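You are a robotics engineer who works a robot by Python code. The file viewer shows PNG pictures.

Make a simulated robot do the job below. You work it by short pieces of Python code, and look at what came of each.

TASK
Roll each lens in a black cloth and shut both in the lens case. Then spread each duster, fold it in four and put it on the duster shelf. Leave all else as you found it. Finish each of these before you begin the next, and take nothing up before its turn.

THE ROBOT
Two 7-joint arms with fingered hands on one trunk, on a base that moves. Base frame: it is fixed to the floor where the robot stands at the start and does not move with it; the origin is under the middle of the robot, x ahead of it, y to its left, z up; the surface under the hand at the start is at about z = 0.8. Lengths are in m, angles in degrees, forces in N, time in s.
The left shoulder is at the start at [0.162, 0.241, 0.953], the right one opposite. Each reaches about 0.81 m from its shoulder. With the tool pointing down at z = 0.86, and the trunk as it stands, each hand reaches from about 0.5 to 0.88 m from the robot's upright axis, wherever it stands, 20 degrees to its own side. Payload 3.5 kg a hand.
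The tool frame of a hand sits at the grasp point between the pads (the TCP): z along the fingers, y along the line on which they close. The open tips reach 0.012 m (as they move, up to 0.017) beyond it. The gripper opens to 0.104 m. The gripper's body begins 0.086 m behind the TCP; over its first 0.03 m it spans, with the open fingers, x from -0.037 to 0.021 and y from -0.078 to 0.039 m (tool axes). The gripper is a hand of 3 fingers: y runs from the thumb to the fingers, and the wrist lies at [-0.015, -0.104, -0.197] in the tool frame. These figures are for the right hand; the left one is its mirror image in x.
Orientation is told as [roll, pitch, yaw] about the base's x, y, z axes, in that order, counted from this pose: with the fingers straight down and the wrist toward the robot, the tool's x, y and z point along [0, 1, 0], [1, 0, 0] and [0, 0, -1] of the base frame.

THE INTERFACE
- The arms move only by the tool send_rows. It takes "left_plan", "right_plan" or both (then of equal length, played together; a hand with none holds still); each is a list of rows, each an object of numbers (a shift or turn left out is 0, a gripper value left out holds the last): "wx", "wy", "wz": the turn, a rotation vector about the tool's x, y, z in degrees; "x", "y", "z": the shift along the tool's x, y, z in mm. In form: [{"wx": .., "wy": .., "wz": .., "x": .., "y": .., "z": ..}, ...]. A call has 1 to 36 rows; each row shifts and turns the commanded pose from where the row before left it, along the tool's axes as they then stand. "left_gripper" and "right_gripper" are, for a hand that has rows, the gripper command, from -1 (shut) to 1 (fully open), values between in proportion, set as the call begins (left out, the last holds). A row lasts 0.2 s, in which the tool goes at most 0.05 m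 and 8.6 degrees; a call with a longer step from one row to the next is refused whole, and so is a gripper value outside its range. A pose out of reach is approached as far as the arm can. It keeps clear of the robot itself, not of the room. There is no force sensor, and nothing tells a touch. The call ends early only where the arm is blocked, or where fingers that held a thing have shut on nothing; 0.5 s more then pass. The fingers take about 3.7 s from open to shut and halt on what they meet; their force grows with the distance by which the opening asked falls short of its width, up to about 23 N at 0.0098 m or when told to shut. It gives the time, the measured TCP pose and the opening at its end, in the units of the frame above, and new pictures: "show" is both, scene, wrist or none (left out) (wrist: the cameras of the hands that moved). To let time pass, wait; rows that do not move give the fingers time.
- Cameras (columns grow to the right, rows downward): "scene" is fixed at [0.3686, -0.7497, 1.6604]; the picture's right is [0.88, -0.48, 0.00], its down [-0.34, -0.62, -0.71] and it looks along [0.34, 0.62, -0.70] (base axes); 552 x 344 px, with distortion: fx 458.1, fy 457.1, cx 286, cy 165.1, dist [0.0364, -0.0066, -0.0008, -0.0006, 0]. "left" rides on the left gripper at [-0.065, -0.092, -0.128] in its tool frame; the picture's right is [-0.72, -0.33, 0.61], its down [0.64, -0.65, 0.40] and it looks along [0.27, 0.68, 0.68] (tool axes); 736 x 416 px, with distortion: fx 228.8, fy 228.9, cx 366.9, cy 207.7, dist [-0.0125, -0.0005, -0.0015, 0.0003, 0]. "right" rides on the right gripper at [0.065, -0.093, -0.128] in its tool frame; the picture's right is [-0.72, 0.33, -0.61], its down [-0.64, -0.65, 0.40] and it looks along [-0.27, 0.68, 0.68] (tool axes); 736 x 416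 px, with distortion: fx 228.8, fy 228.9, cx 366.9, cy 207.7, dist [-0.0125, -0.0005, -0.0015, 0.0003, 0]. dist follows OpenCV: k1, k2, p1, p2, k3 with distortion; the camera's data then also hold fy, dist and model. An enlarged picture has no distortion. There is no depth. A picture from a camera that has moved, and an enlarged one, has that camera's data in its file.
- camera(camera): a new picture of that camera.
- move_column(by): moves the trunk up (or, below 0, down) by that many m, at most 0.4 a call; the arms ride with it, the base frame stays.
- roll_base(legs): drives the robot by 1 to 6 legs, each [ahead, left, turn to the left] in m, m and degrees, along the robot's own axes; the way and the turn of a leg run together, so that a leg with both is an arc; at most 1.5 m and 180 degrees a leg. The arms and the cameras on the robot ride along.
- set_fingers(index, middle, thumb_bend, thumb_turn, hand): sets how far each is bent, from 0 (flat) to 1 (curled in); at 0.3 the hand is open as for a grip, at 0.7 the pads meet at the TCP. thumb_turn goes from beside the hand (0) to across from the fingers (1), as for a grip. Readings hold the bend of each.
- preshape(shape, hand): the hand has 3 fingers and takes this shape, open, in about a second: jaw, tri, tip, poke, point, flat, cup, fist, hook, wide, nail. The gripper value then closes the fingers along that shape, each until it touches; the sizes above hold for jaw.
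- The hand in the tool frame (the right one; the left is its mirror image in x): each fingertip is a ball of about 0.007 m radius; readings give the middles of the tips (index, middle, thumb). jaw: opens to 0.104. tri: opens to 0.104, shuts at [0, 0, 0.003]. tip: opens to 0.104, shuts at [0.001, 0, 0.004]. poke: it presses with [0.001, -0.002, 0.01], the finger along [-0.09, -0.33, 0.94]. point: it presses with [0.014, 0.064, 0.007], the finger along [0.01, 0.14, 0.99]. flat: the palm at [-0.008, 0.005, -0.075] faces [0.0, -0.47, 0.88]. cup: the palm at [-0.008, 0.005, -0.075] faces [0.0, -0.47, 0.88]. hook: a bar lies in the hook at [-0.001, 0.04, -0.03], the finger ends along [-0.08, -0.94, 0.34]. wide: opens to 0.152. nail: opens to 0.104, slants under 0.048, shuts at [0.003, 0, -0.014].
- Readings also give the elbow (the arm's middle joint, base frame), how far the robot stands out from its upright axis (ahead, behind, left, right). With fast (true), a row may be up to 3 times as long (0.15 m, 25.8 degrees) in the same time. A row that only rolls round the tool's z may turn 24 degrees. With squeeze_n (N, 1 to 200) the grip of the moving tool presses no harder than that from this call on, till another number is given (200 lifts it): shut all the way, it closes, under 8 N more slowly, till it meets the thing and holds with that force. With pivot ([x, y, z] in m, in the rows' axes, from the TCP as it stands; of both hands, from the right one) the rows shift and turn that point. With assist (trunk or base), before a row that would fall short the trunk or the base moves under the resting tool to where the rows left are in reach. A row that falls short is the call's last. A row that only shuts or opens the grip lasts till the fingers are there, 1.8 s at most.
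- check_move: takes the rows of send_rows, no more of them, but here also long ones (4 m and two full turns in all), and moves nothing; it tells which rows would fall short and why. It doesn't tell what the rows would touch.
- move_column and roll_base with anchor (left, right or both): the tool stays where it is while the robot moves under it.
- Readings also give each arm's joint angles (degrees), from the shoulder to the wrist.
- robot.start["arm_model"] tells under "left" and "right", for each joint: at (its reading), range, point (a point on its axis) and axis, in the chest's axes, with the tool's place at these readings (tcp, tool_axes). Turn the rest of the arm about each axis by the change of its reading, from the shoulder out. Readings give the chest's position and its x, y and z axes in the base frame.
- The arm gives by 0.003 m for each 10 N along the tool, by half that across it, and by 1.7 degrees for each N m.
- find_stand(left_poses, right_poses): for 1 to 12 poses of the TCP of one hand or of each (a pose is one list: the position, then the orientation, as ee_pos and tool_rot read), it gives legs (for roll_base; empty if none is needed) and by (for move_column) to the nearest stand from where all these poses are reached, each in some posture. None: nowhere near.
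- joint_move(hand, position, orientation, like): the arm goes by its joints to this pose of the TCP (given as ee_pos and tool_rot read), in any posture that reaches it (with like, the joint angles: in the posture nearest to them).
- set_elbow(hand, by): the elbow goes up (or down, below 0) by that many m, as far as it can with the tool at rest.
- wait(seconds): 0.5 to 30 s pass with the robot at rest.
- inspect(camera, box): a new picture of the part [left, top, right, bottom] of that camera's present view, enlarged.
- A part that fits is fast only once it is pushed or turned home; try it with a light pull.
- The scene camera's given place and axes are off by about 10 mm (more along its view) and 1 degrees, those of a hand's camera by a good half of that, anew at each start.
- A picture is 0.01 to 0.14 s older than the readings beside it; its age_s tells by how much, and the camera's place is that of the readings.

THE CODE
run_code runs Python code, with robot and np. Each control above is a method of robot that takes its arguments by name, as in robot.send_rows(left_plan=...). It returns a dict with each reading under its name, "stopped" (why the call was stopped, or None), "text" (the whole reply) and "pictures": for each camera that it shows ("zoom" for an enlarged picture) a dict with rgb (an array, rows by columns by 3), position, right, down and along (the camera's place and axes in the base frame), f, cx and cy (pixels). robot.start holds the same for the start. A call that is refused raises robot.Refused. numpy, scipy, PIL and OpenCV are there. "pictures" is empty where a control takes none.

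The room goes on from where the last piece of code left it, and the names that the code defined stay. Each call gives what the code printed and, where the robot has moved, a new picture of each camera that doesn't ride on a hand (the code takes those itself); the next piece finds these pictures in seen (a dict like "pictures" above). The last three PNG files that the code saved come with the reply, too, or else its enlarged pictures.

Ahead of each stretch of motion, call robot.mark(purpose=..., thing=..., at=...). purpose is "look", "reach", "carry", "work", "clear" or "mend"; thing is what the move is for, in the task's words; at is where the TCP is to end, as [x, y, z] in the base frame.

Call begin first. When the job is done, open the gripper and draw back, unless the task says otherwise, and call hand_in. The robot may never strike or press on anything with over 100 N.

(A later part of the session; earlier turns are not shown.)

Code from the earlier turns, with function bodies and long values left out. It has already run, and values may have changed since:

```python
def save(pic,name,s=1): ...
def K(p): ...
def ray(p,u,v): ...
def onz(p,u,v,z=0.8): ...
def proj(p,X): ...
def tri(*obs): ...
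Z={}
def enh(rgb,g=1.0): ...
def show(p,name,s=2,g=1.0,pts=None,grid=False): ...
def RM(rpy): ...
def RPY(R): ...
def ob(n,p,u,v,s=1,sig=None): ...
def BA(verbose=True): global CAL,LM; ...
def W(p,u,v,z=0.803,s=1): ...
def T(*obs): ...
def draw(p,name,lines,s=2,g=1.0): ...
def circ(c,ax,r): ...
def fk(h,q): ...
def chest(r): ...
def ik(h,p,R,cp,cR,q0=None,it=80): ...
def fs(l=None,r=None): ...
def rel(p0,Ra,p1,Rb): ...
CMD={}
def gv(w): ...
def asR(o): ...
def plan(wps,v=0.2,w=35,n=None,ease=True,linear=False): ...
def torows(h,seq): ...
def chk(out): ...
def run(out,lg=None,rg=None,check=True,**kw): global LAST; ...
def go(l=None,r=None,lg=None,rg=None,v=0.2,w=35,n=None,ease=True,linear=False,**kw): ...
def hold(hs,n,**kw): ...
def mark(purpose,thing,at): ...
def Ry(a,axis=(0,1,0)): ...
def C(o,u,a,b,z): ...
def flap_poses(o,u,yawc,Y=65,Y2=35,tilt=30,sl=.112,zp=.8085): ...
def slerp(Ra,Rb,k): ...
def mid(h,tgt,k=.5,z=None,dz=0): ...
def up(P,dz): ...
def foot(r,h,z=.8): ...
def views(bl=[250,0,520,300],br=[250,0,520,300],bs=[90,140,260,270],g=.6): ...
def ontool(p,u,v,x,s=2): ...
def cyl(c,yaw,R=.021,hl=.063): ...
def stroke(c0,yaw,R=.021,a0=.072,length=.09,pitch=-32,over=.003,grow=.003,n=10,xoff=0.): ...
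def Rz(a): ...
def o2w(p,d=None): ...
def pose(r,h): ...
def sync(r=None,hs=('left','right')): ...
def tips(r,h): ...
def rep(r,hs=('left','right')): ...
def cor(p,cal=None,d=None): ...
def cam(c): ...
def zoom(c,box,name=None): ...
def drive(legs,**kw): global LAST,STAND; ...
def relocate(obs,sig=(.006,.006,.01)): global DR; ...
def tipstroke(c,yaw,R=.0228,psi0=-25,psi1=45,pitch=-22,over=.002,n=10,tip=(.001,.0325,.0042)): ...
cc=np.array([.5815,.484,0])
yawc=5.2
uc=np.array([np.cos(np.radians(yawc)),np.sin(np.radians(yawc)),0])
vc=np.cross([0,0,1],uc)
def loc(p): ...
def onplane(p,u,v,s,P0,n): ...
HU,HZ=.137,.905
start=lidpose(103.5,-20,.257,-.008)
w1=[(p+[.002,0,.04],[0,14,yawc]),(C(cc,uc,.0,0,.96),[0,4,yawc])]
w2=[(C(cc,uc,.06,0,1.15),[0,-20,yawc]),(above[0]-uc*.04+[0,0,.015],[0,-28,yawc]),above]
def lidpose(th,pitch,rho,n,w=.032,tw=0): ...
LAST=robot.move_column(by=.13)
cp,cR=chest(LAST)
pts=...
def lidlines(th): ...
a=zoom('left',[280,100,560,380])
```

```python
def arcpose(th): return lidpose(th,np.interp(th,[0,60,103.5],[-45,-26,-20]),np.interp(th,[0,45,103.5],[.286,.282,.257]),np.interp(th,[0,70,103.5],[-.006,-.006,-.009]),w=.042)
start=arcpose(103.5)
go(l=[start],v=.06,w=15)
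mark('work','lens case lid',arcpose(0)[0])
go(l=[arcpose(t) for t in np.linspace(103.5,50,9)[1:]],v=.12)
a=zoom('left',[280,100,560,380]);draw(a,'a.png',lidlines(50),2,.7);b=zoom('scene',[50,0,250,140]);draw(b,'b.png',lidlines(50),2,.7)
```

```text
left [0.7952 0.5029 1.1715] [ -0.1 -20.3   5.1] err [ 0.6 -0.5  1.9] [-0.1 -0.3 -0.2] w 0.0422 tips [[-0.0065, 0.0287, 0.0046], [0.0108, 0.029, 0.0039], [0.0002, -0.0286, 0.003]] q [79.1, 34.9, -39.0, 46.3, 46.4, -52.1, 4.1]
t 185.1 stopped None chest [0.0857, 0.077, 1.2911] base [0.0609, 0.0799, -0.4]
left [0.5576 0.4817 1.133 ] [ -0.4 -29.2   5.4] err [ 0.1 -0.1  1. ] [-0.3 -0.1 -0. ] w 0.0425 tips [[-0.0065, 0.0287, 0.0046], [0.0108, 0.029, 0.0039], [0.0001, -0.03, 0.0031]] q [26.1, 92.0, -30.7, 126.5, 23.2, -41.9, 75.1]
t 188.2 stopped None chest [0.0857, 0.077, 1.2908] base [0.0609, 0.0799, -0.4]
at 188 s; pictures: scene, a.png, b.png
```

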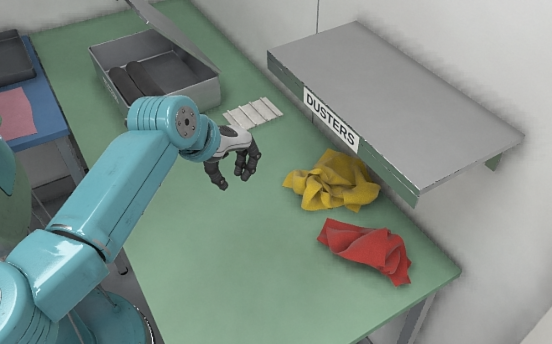

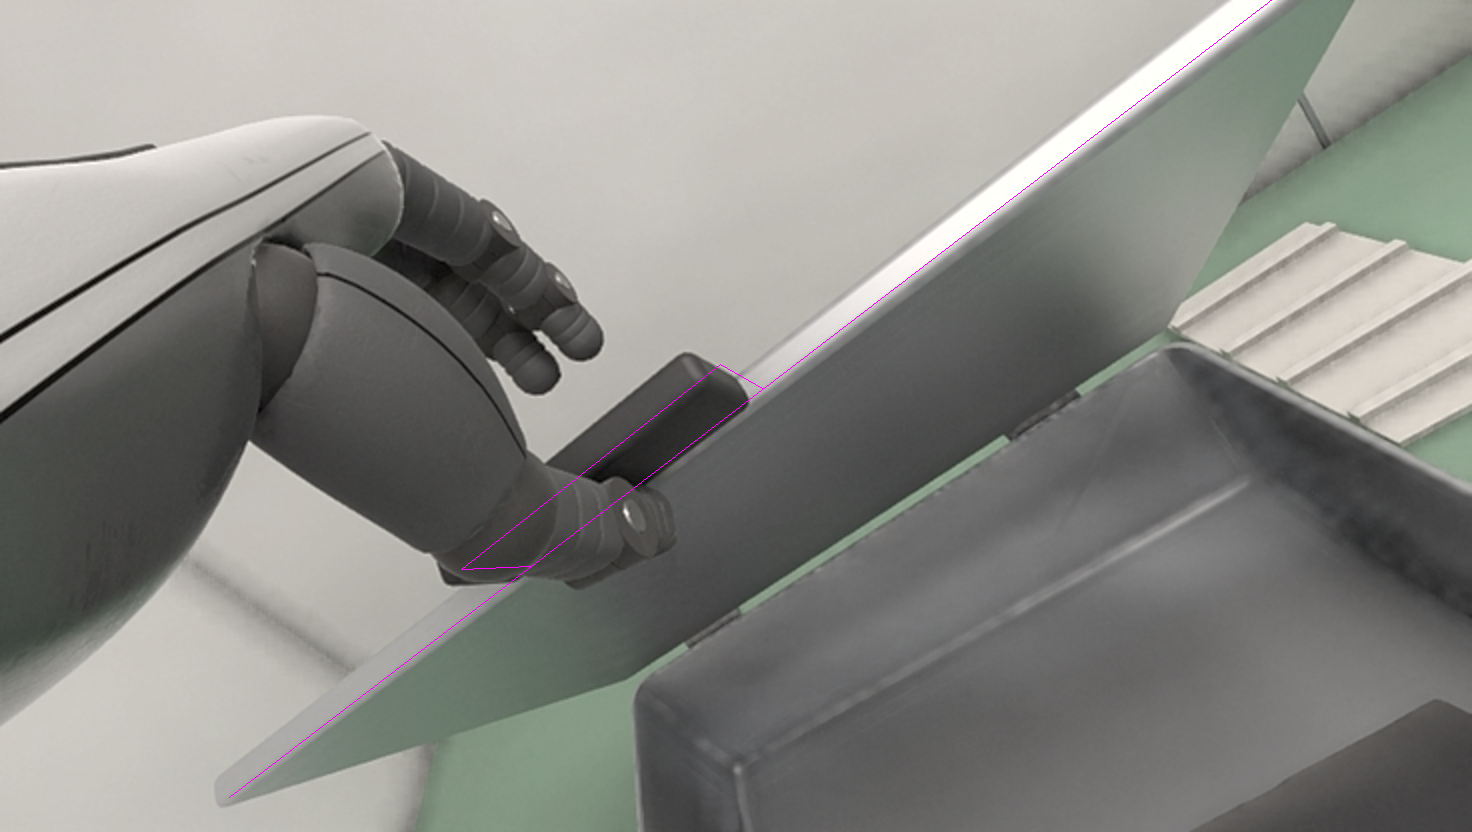

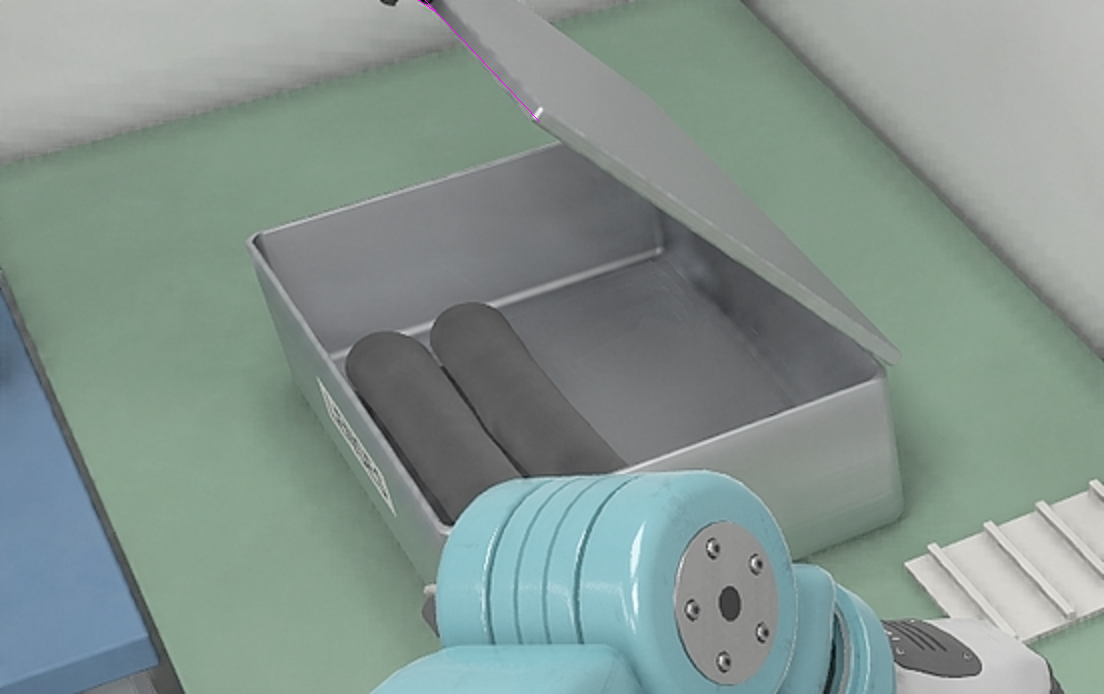

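```python
go(l=[arcpose(t) for t in np.linspace(50,6,8)[1:]],v=.12,w=20)
go(l=[arcpose(2),arcpose(-.8)],v=.04)
a=zoom('left',[280,100,560,380]);draw(a,'a.png',lidlines(0),2,.7);b=zoom('scene',[50,0,250,140]);draw(b,'b.png',lidlines(0),2,.7)
```

```text
left [0.4533 0.472  0.9511] [ -0.3 -43.3   5.2] err [ 0.1 -0.3  0.6] [-0.2 -0.2 -0.2] w 0.0434 tips [[-0.0065, 0.0287, 0.0046], [0.0108, 0.029, 0.0039], [-0.0015, -0.0277, 0.0025]] q [13.9, 83.8, -71.8, 121.0, -62.6, -62.9, 135.2]
t 190.9 stopped None chest [0.0858, 0.077, 1.2908] base [0.0609, 0.0799, -0.4]
left [0.4511 0.4716 0.9183] [ -0.2 -45.3   5.1] err [-0.1 -0.5  1. ] [-0.1 -0.3 -0.3] w 0.0425 tips [[-0.0065, 0.0287, 0.0046], [0.0108, 0.029, 0.0039], [0.0, -0.028, 0.0027]] q [12.1, 77.8, -72.8, 113.4, -68.5, -64.9, 138.4]
t 192.9 stopped None chest [0.0857, 0.077, 1.2908] base [0.0609, 0.0799, -0.4]
at 193 s; pictures: scene, a.png, b.png
```

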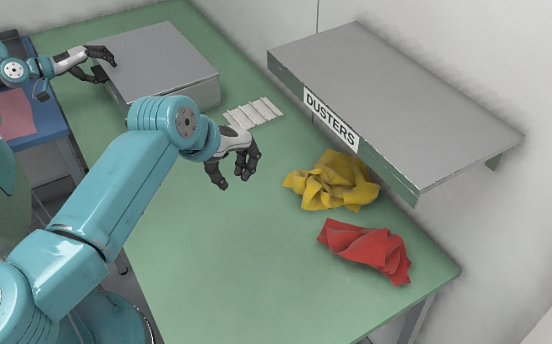

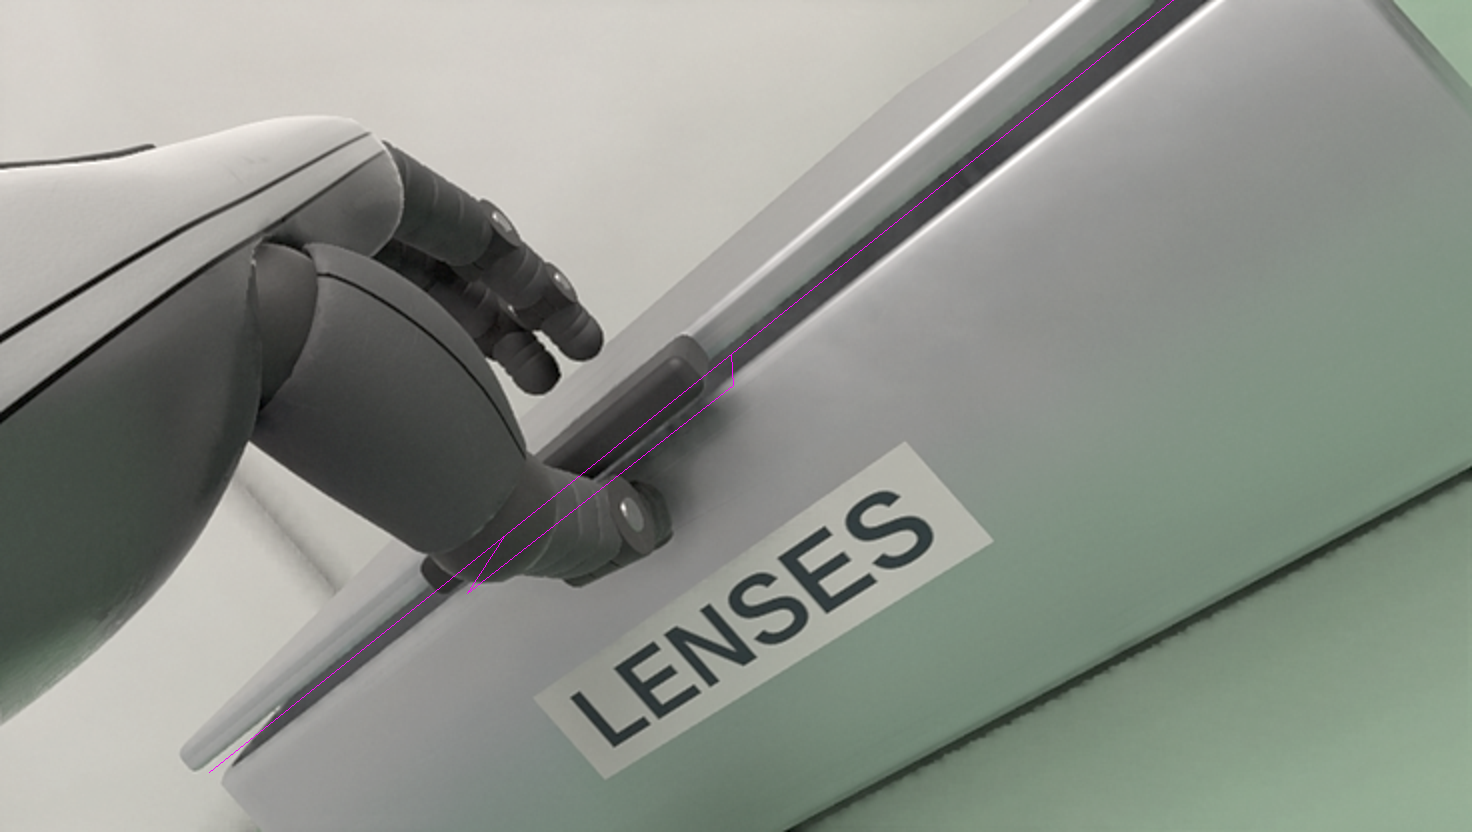

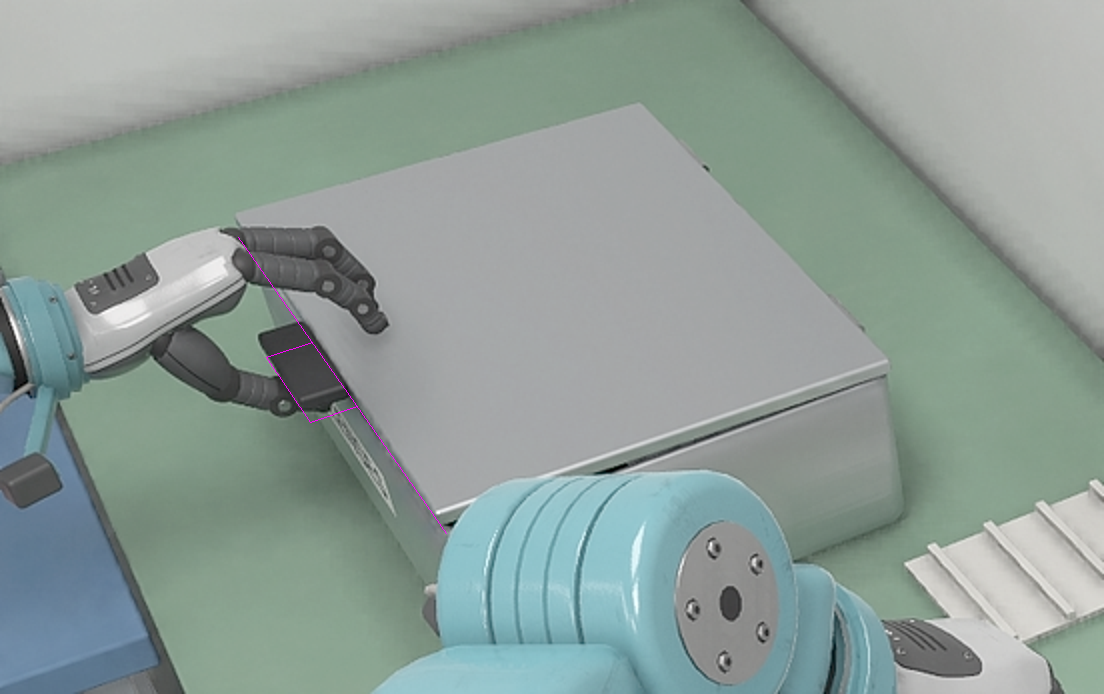

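```python
go(l=[up(CMD['left'],-.011)],v=.025)
a=zoom('left',[280,100,560,380]);draw(a,'a.png',[[t] for t in tips(LAST,'left')],2,.7);b=zoom('scene',[50,0,250,140]);show(b,'b.png',2,.7)
```

```text
left [0.4523 0.4719 0.9075] [ -0.2 -45.3   5.1] err [ 1.1 -0.2  1.2] [-0.1 -0.3 -0.3] w 0.0431 tips [[-0.0065, 0.0287, 0.0046], [0.0108, 0.029, 0.0039], [-0.0002, -0.0296, 0.0024]] q [11.9, 76.0, -72.9, 111.0, -69.5, -64.6, 139.2]
t 194.1 stopped None chest [0.0858, 0.077, 1.2908] base [0.0609, 0.0799, -0.4]
at 194 s; pictures: scene, a.png, b.png
```

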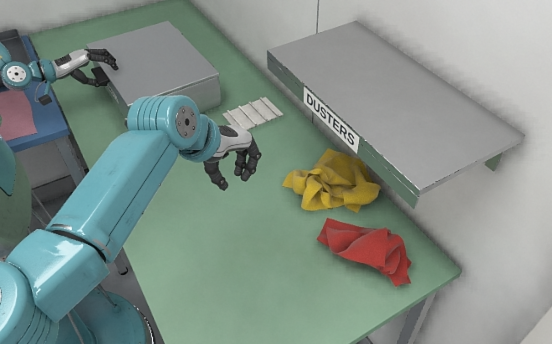

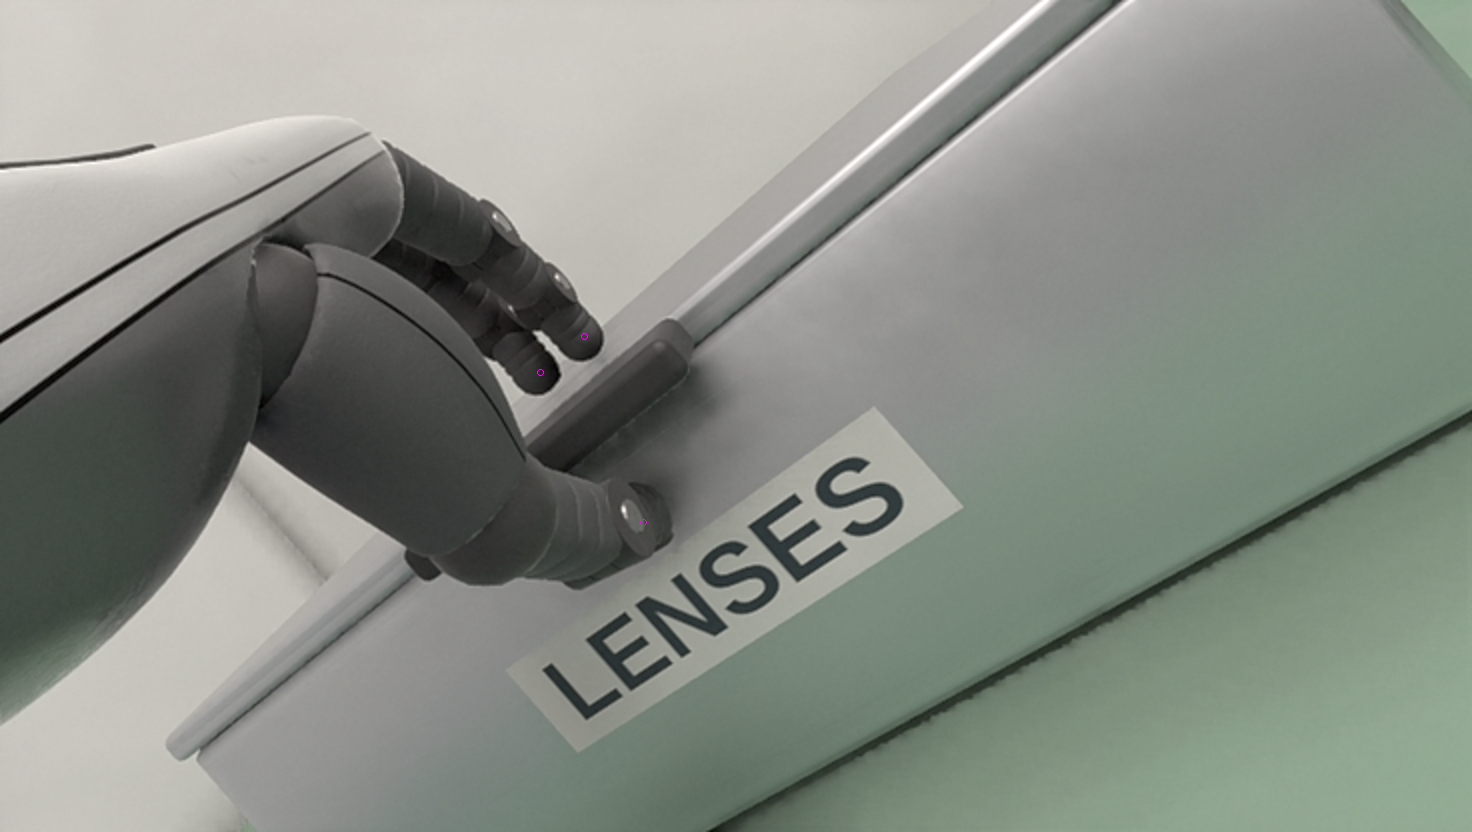

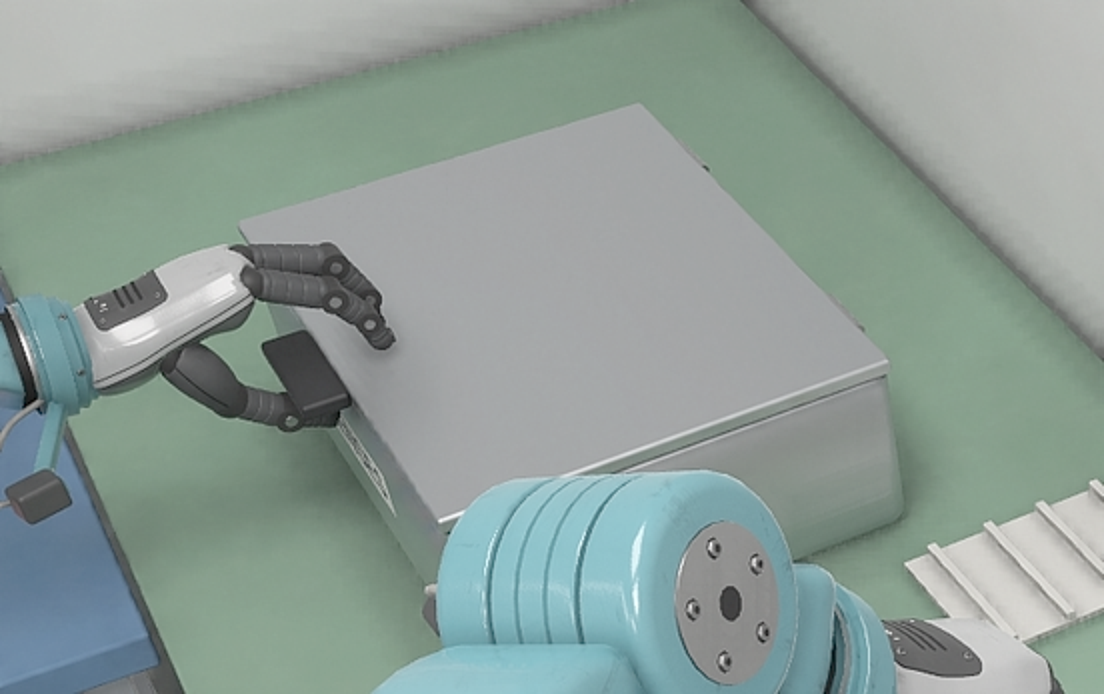

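```python
Z['ys']=zoom('scene',[278,144,386,216]);show(Z['ys'],'a.png',2.5,.8)
Z['rs']=zoom('scene',[310,212,420,292]);show(Z['rs'],'b.png',2.5,.7)
Z['rr']=cam('right');show(Z['rr'],'c.png',2,.8)
```

```text
at 194 s; pictures: a.png, b.png, c.png
```

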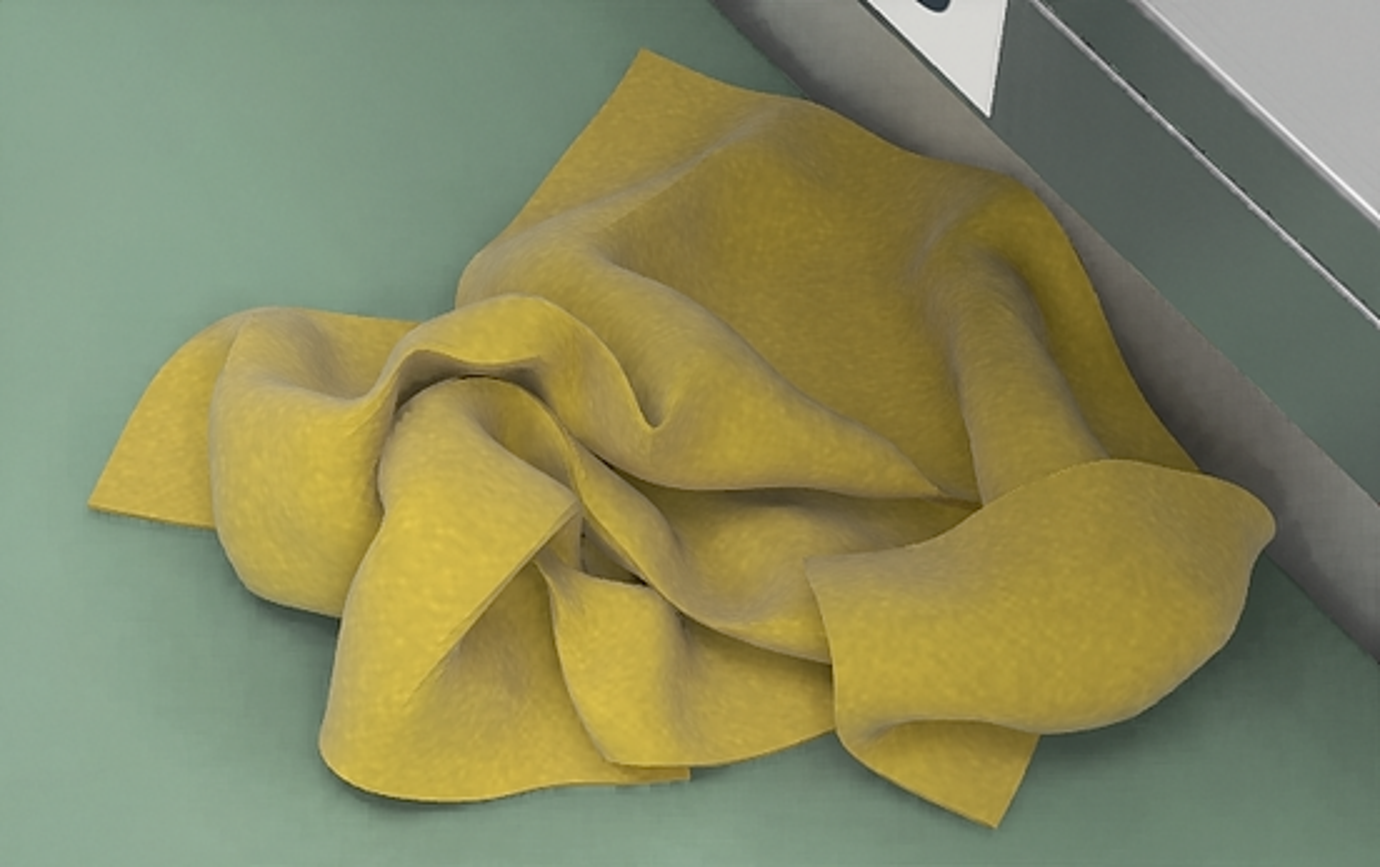

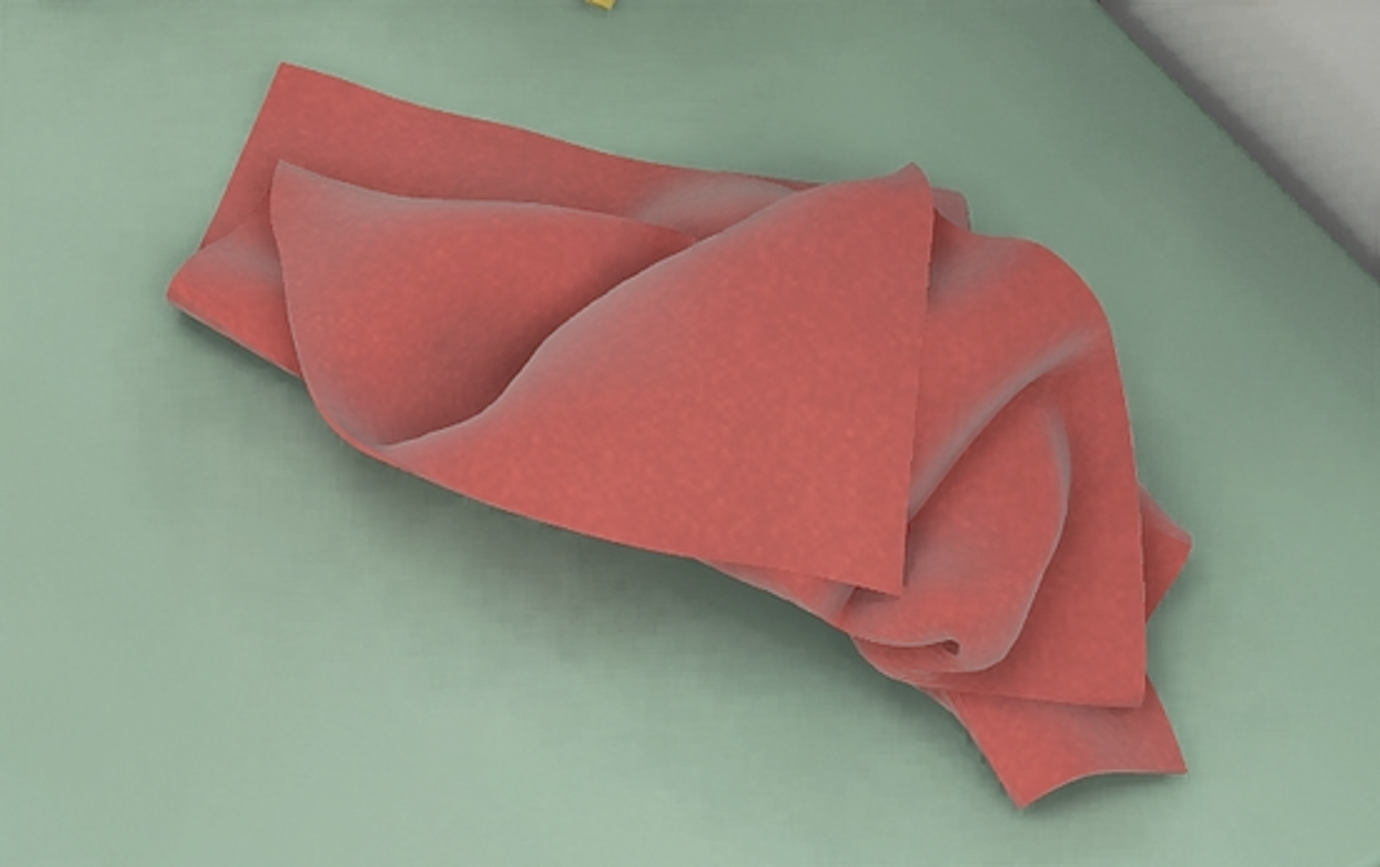

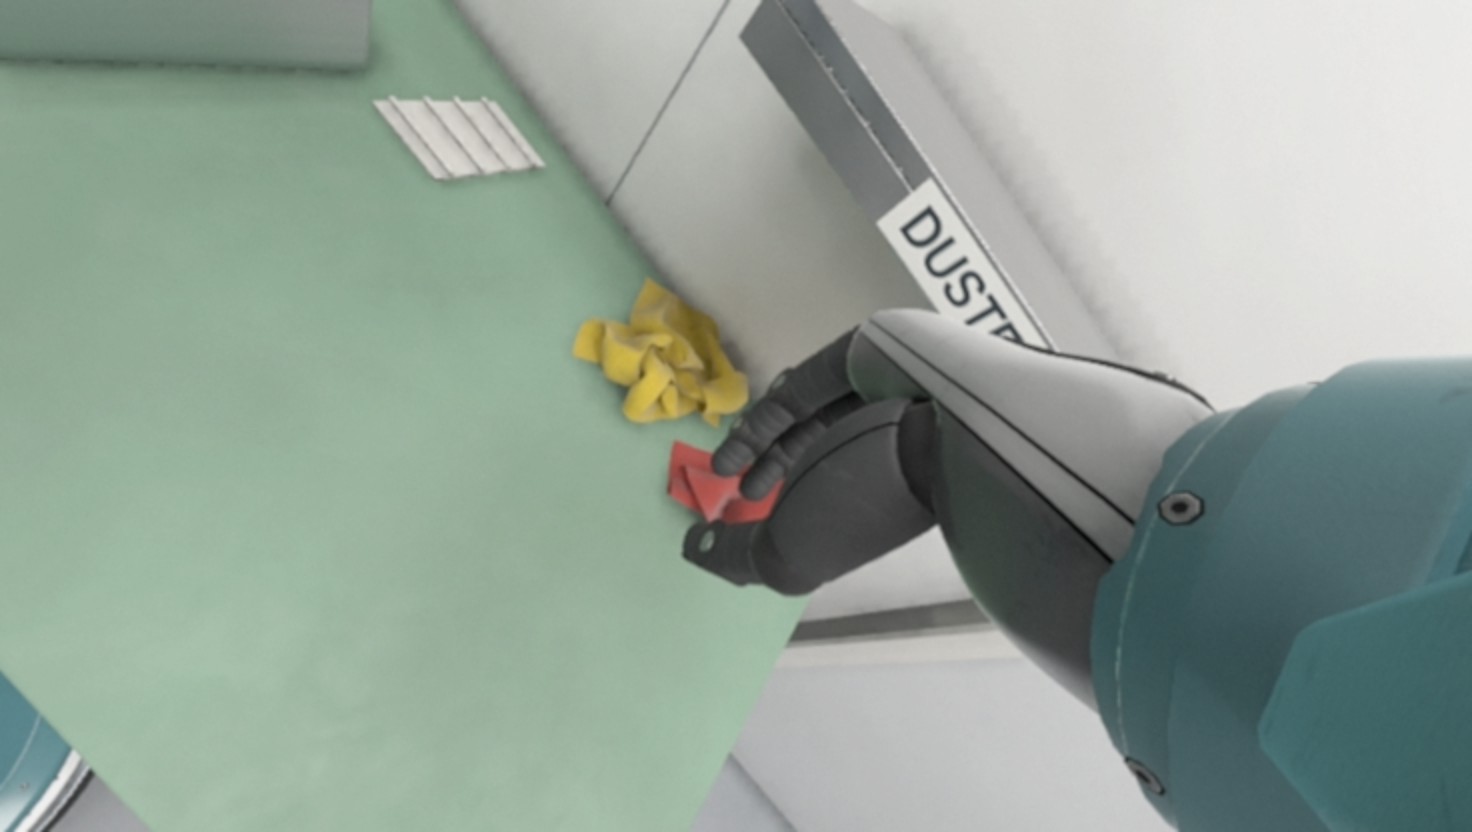

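```python
p,R=CMD['left']
mark('clear','lens case lid',[.56,.22,1.08])
go(l=[(p-uc*.042+[0,0,.003],R),([.42,.44,.975],[0,-32,3]),([.56,.22,1.08],[0,-5,-10])],v=.2,w=30)
b=zoom('scene',[50,0,250,140]);show(b,'b.png',2,.7)
mark('reach','yellow duster',[.73,-.05,.812])
LAST=robot.move_column(by=-.13);sync();rep(LAST)
drive([[-.01,-.21,0]])
a=cam('left');b=cam('right')
pts=[[LM[k]] for k in ['r_l','y_fl','tray_nr','tray_nl','lab_rb','lab_rt','sh_frt']]
draw(a,'a.png',pts,2,.7);draw(b,'c.png',pts,2,.7)
```

```text
NOT RUN ['left hand would fall short: row 7, 8 (row 7: joint 4 at its end (1 is at the shoulder); short by 0.022 m and 3.0 degrees; another posture of the arm reaches the last pose; with assist the robot looks for a place from which the rows are in reach)']
Traceback (most recent call last):
  File "code78", line 4, in <module>
    go(l=[(p-uc*.042+[0,0,.003],R),([.42,.44,.975],[0,-32,3]),([.56,.22,1.08],[0,-5,-10])],v=.2,w=30)
    ~~^^^^^^^^^^^^^^^^^^^^^^^^^^^^^^^^^^^^^^^^^^^^^^^^^^^^^^^^^^^^^^^^^^^^^^^^^^^^^^^^^^^^^^^^^^^^^^^
  File "code11", line 66, in go
    return run(plan(wps,v,w,n,ease,linear),lg,rg,**kw)
  File "code11", line 53, in run
    print('NOT RUN',c);raise RuntimeError('reach')
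                       ^^^^^^^^^^^^^^^^^^^^^^^^^^^
RuntimeError: reach
at 194 s; pictures: scene
```

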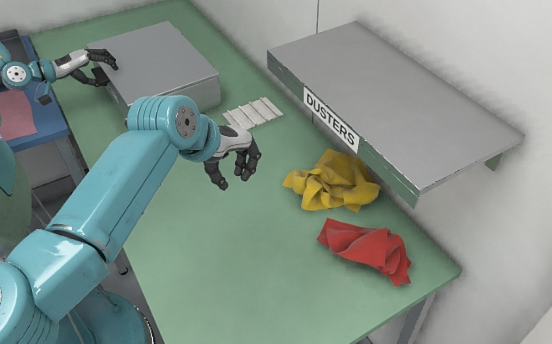

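```python
go(l=[(p-uc*.040+[0,0,.003],R),([.42,.465,.955],[0,-38,4]),([.52,.40,1.0],[0,-22,0]),([.58,.22,1.08],[0,-5,-10])],v=.2,w=30)
b=zoom('scene',[50,0,250,140]);show(b,'b.png',2,.7)
mark('reach','yellow duster',[.73,-.05,.812])
LAST=robot.move_column(by=-.13);sync();rep(LAST)
drive([[-.01,-.21,0]])
a=cam('left');b=cam('right')
pts=[[LM[k]] for k in ['r_l','y_fl','tray_nr','tray_nl','lab_rb','lab_rt','sh_frt']]
draw(a,'a.png',pts,2,.7);draw(b,'c.png',pts,2,.7)
```

```text
left [0.5799 0.2203 1.0814] [  0.1  -5.  -10.1] err [-0.1  0.3  1.4] [ 0.1 -0.  -0.1] w 0.0431 tips [[-0.0065, 0.0287, 0.0046], [0.0108, 0.029, 0.0039], [-0.0002, -0.0296, 0.0024]] q [67.4, 40.0, -61.2, 114.5, 41.2, -83.0, 53.3]
t 197.2 stopped None chest [0.0858, 0.077, 1.2907] base [0.0609, 0.0799, -0.4]
left [0.5795 0.2196 0.9528] [  0.1  -5.2 -10.1] err [0. 0. 0.] [0. 0. 0.] w 0.0431 tips [[-0.0065, 0.0287, 0.0046], [0.0108, 0.029, 0.0039], [-0.0002, -0.0296, 0.0024]] q [56.5, 32.9, -42.0, 122.9, 32.6, -96.5, 44.5]
right [ 0.5402 -0.2276  0.9611] [ 0.1  0.2 18.4] err [0. 0. 0.] [0. 0. 0.] w 0.0217 tips [[0.0063, 0.0173, 0.0044], [-0.0112, 0.0176, 0.0043], [0.0, -0.0185, 0.0025]] q [61.3, 74.7, -46.7, 124.0, -111.6, 67.5, -150.9]
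t 199.3 stopped None chest [0.1199, 0.0768, 1.1608] base [0.0608, 0.0799, -0.4]
left [0.5703 0.0136 0.9516] [  0.1  -5.1 -10.2] err [0. 0. 0.] [0. 0. 0.] w 0.0431 tips [[-0.0065, 0.0287, 0.0046], [0.0108, 0.029, 0.0039], [-0.0002, -0.0296, 0.0024]] q [56.5, 32.9, -42.1, 122.8, 32.6, -96.5, 44.5]
right [ 0.5309 -0.4331  0.9593] [ 0.1  0.3 18.3] err [0. 0. 0.] [0. 0. 0.] w 0.0217 tips [[0.0063, 0.0173, 0.0044], [-0.0112, 0.0176, 0.0043], [0.0, -0.0185, 0.0025]] q [61.3, 74.5, -46.8, 123.8, -111.7, 67.5, -151.0]
t 201.2 stopped None chest [0.1089, -0.1283, 1.1607] base [0.0481, -0.1316, -0.6]
at 201 s; pictures: scene, b.png, a.png, c.png
```

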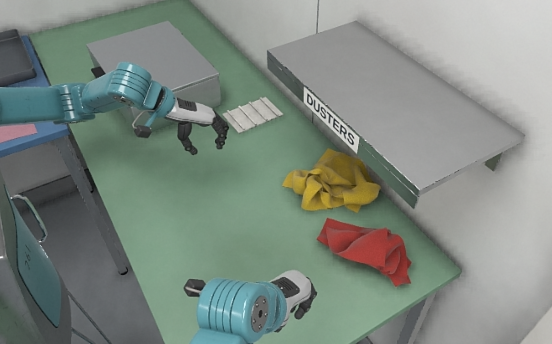

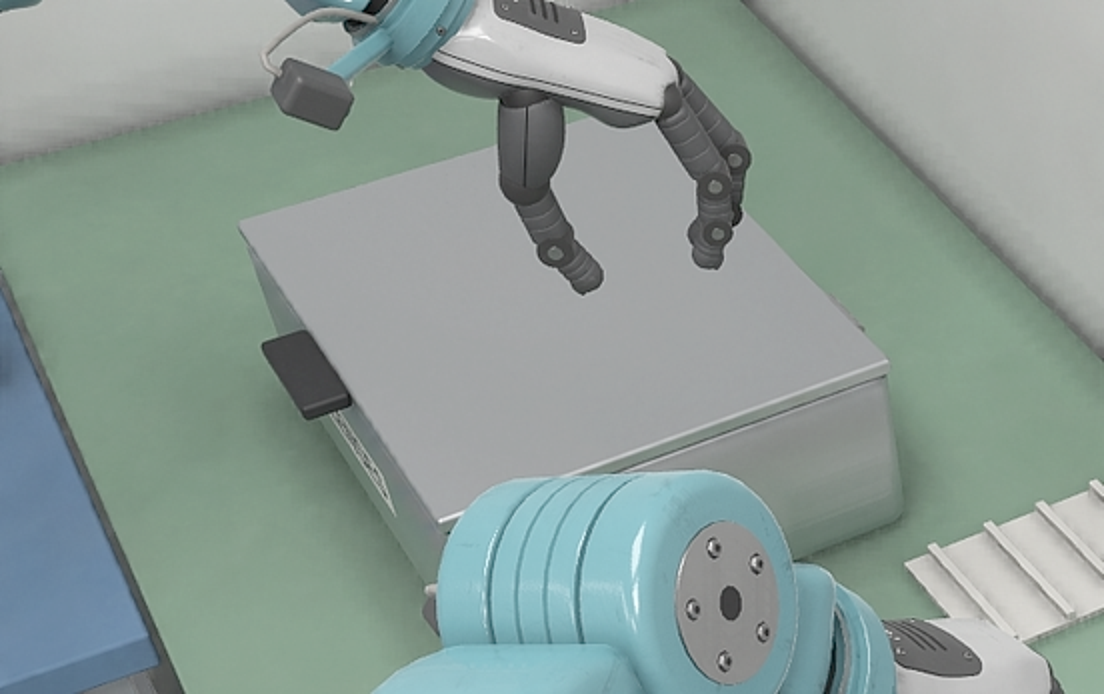

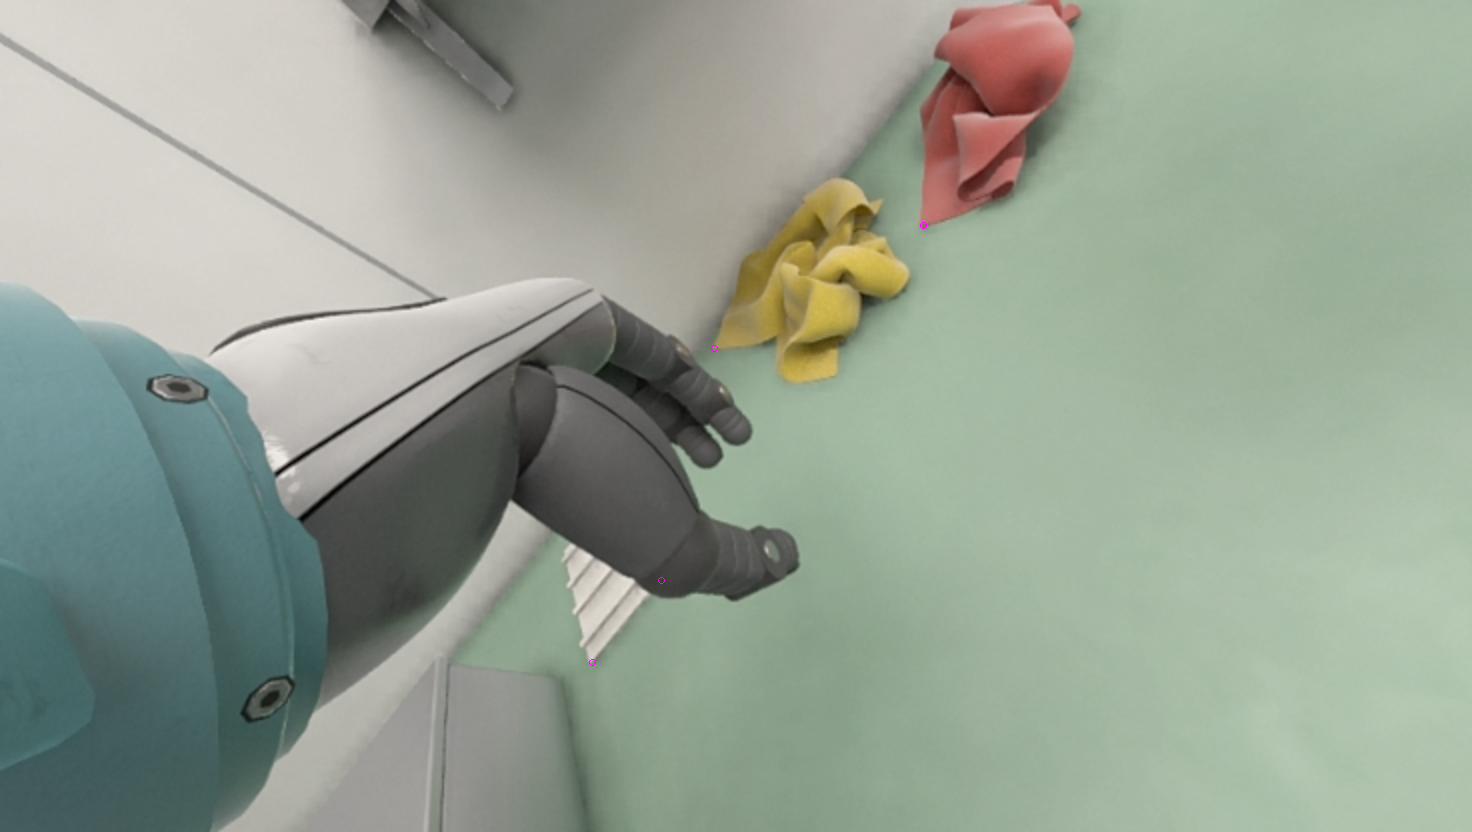

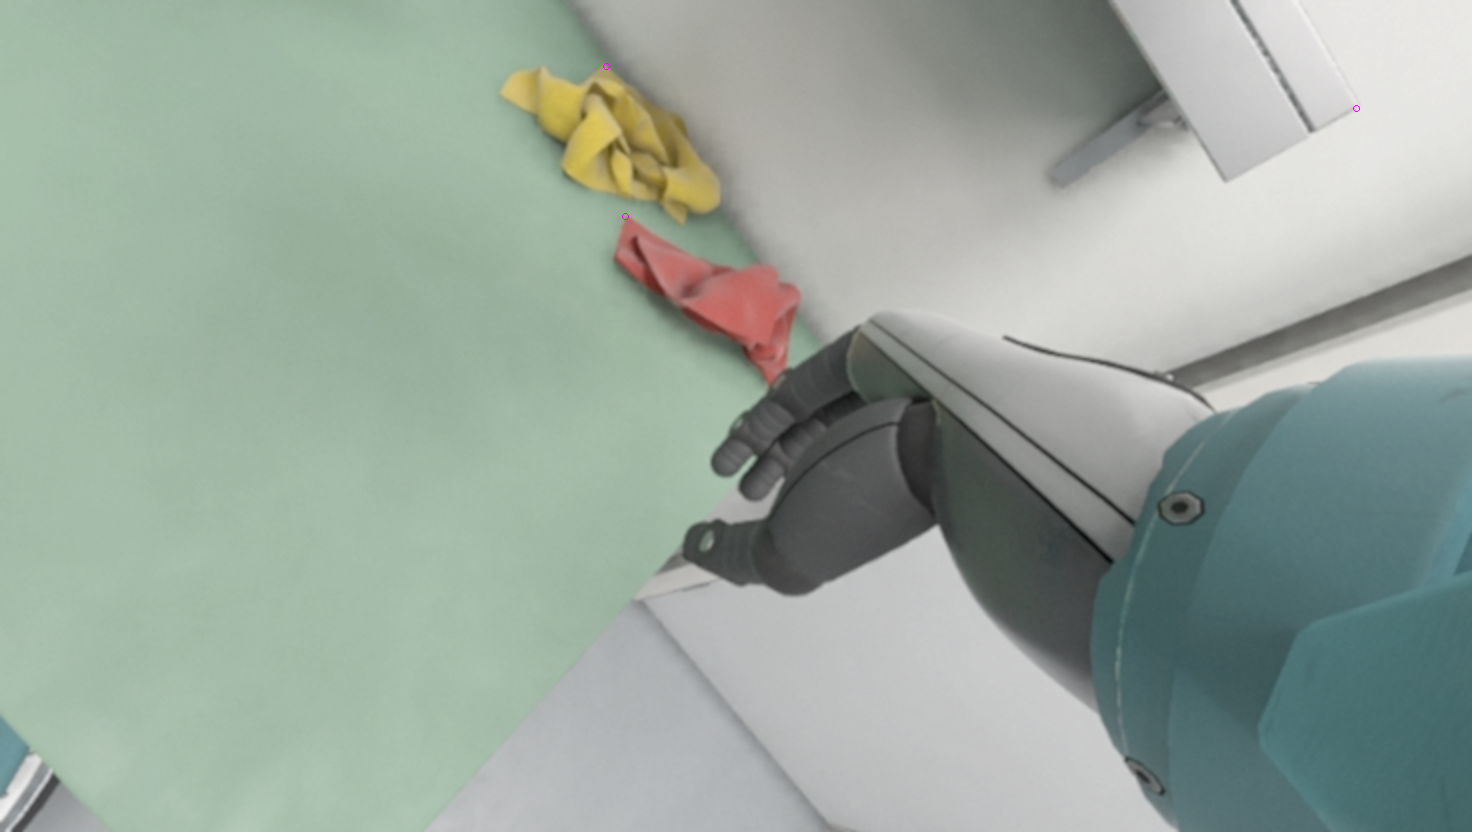

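```python
relocate([(LM['r_l'],a,923,226,2),(LM['r_l'],b,627,217,2),(LM['y_fl'],a,716,348,2),(LM['tray_nl'],a,592,661,2),(LM['sh_frt'],b,1355,107,2)])
yl=zoom('left',[340,82,480,198]);show(yl,'a.png',2,.8)
yr=zoom('right',[240,25,370,120]);show(yr,'b.png',2,.8)
ys=Z['ys']
for n,(u,v) in dict(A=(90,507),A1=(213,527),A2=(150,385),B=(643,50),C=(996,827),D=(689,779),D1=(450,800),D2=(320,750),D3=(689,766)).items(): print(n,W(ys,u,v,.802,2.5))
```

```text
drift [ 0.0007 -0.0039] 0.5442105053293289 res [0.1 0.5 1.3 0.1 0.8]
A [ 0.7261 -0.0563  0.802 ]
A1 [ 0.7459 -0.0738  0.802 ]
A2 [ 0.754  -0.0319  0.802 ]
B [0.9016 0.0044 0.802 ]
C [ 0.8423 -0.2186  0.802 ]
D [ 0.7959 -0.1788  0.802 ]
D1 [ 0.7514 -0.1601  0.802 ]
D2 [ 0.7353 -0.1364  0.802 ]
D3 [ 0.7977 -0.1759  0.802 ]
at 201 s; pictures: a.png, b.png
```

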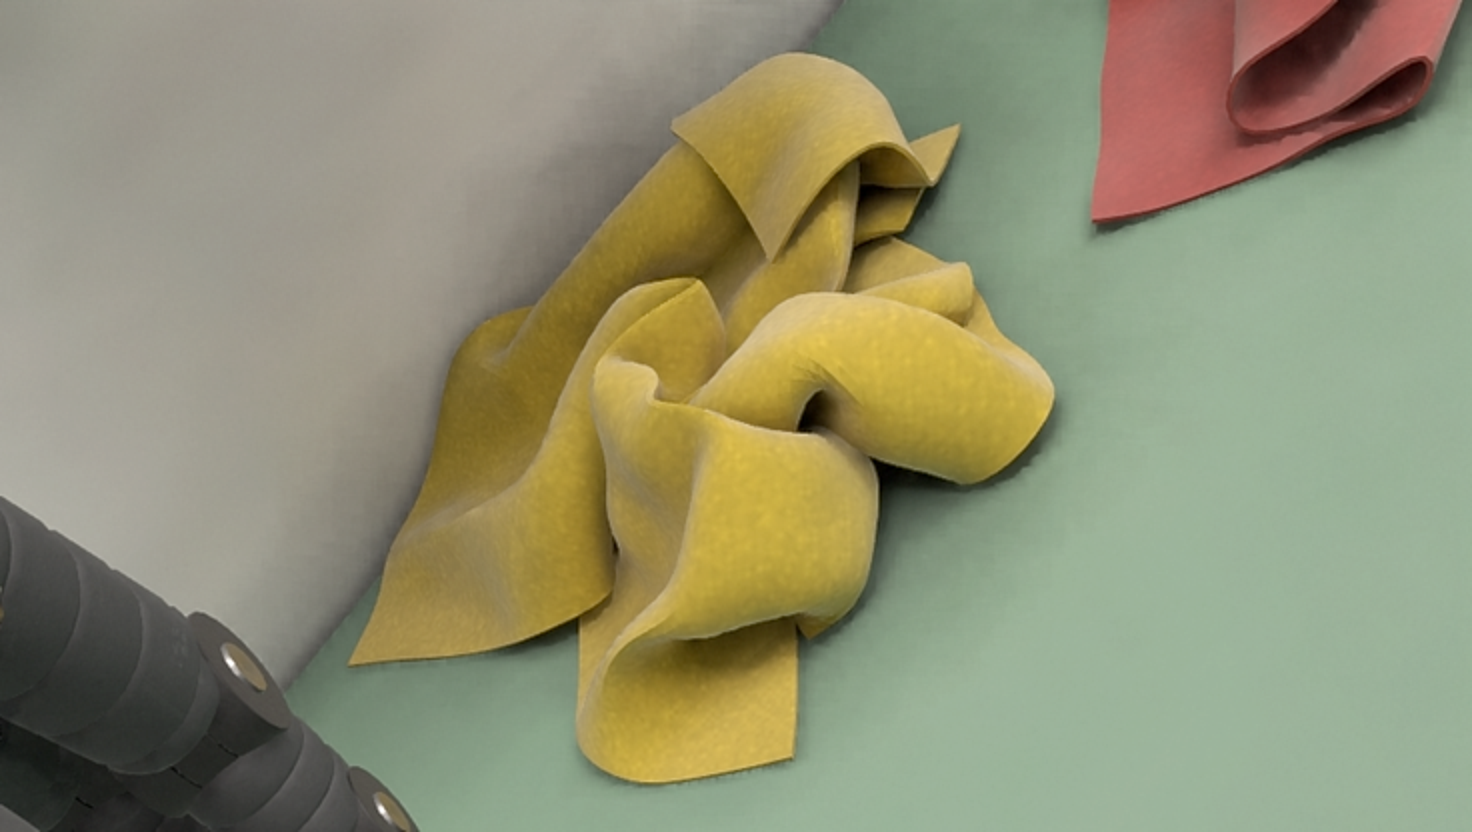

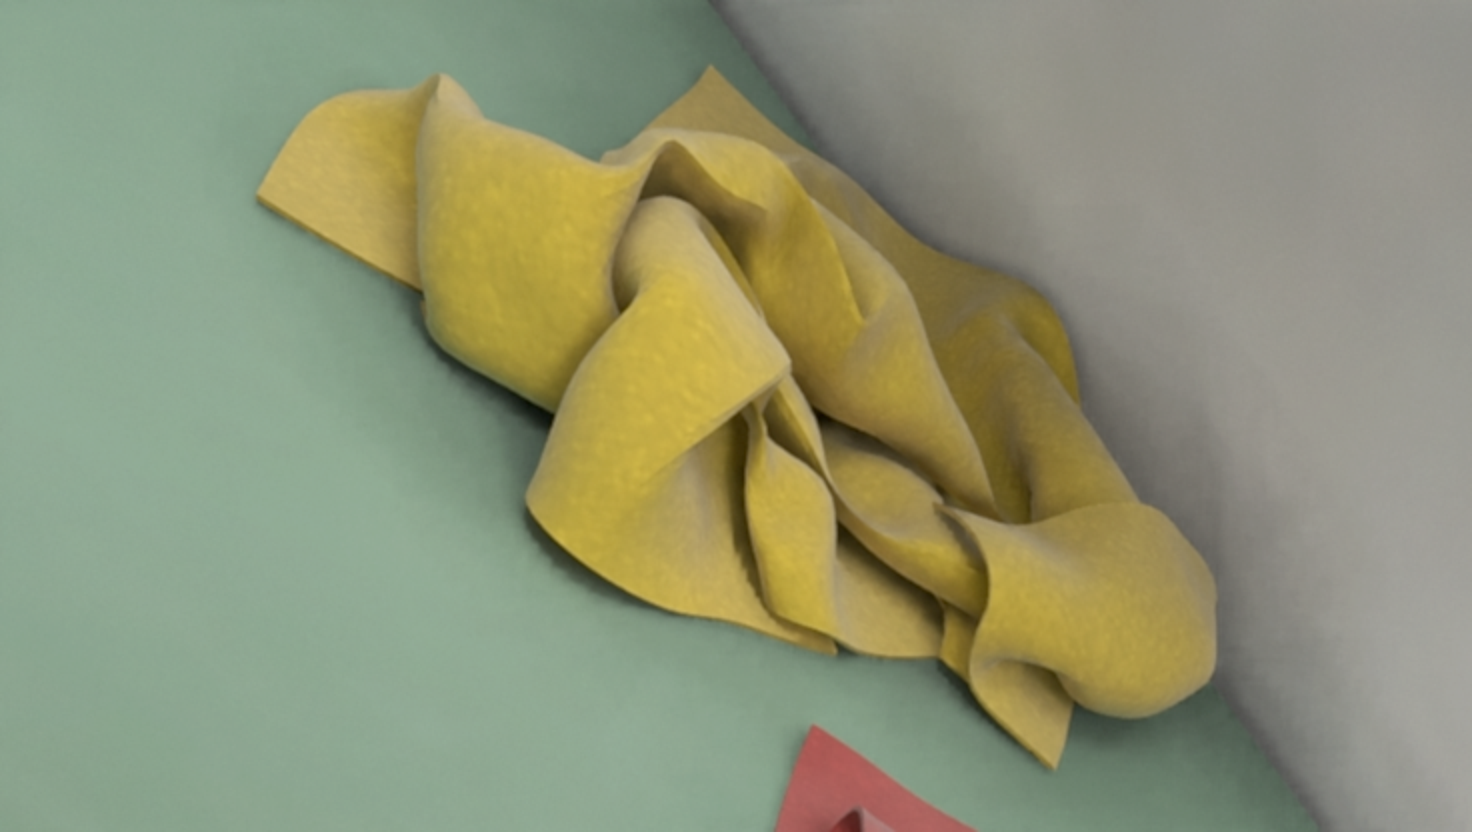

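```python
print('A',T((yl,794,758,2),(yr,258,197,2),(ys,90,507,2.5)))
print('curl top',T((yl,640,638,2),(yr,441,76,2)), T((yr,441,76,2),(ys,248,318,2.5)))
print('overhang',T((yl,800,615,2),(yr,418,215,2)),T((yl,800,615,2),(ys,212,470,2.5)))
print('small tip',T((yl,806,637,2),(yr,421,305,2)))
print('edge pts',[W(yl,u,v,.802,2) for u,v in [(640,781),(600,765),(798,640)]])
print("C'",T((yl,770,260,2),(yr,935,505,2),(ys,805,560,2.5)))
print('C',T((yl,960,126,2),(yr,1056,768,2),(ys,996,827,2.5)))
print('D2',T((yl,1053,392,2),(yr,528,500,2),(ys,320,750,2.5)))
print('B',T((yl,349,665,2),(yr,711,66,2),(ys,643,50,2.5)))
```

```text
A (array([ 0.7261, -0.0542,  0.8   ]), [0.0003, 0.0012, 0.001])
curl top (array([ 0.7598, -0.0521,  0.8311]), [0.0003, 0.0003]) (array([ 0.7724, -0.0405,  0.8218]), [0.0007, 0.0007])
overhang (array([ 0.738 , -0.0789,  0.82  ]), [0.0018, 0.0018]) (array([ 0.7419, -0.0774,  0.8193]), [0.0043, 0.0043])
small tip (array([ 0.7487, -0.0788,  0.8004]), [0.0012, 0.0012])
edge pts [array([ 0.7585, -0.0271,  0.802 ]), array([ 0.7742, -0.0234,  0.802 ]), array([ 0.75 , -0.077,  0.802])]
C' (array([ 0.8384, -0.1533,  0.8199]), [0.0011, 0.0011, 0.0006])
C (array([ 0.8436, -0.2164,  0.7994]), [0.0002, 0.0007, 0.0006])
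D2 (array([ 0.7255, -0.1465,  0.8167]), [0.0016, 0.0042, 0.0034])
B (array([0.9022, 0.007 , 0.8002]), [0.0005, 0.0014, 0.0011])
at 201 s; pictures: none, as the robot has not moved
```

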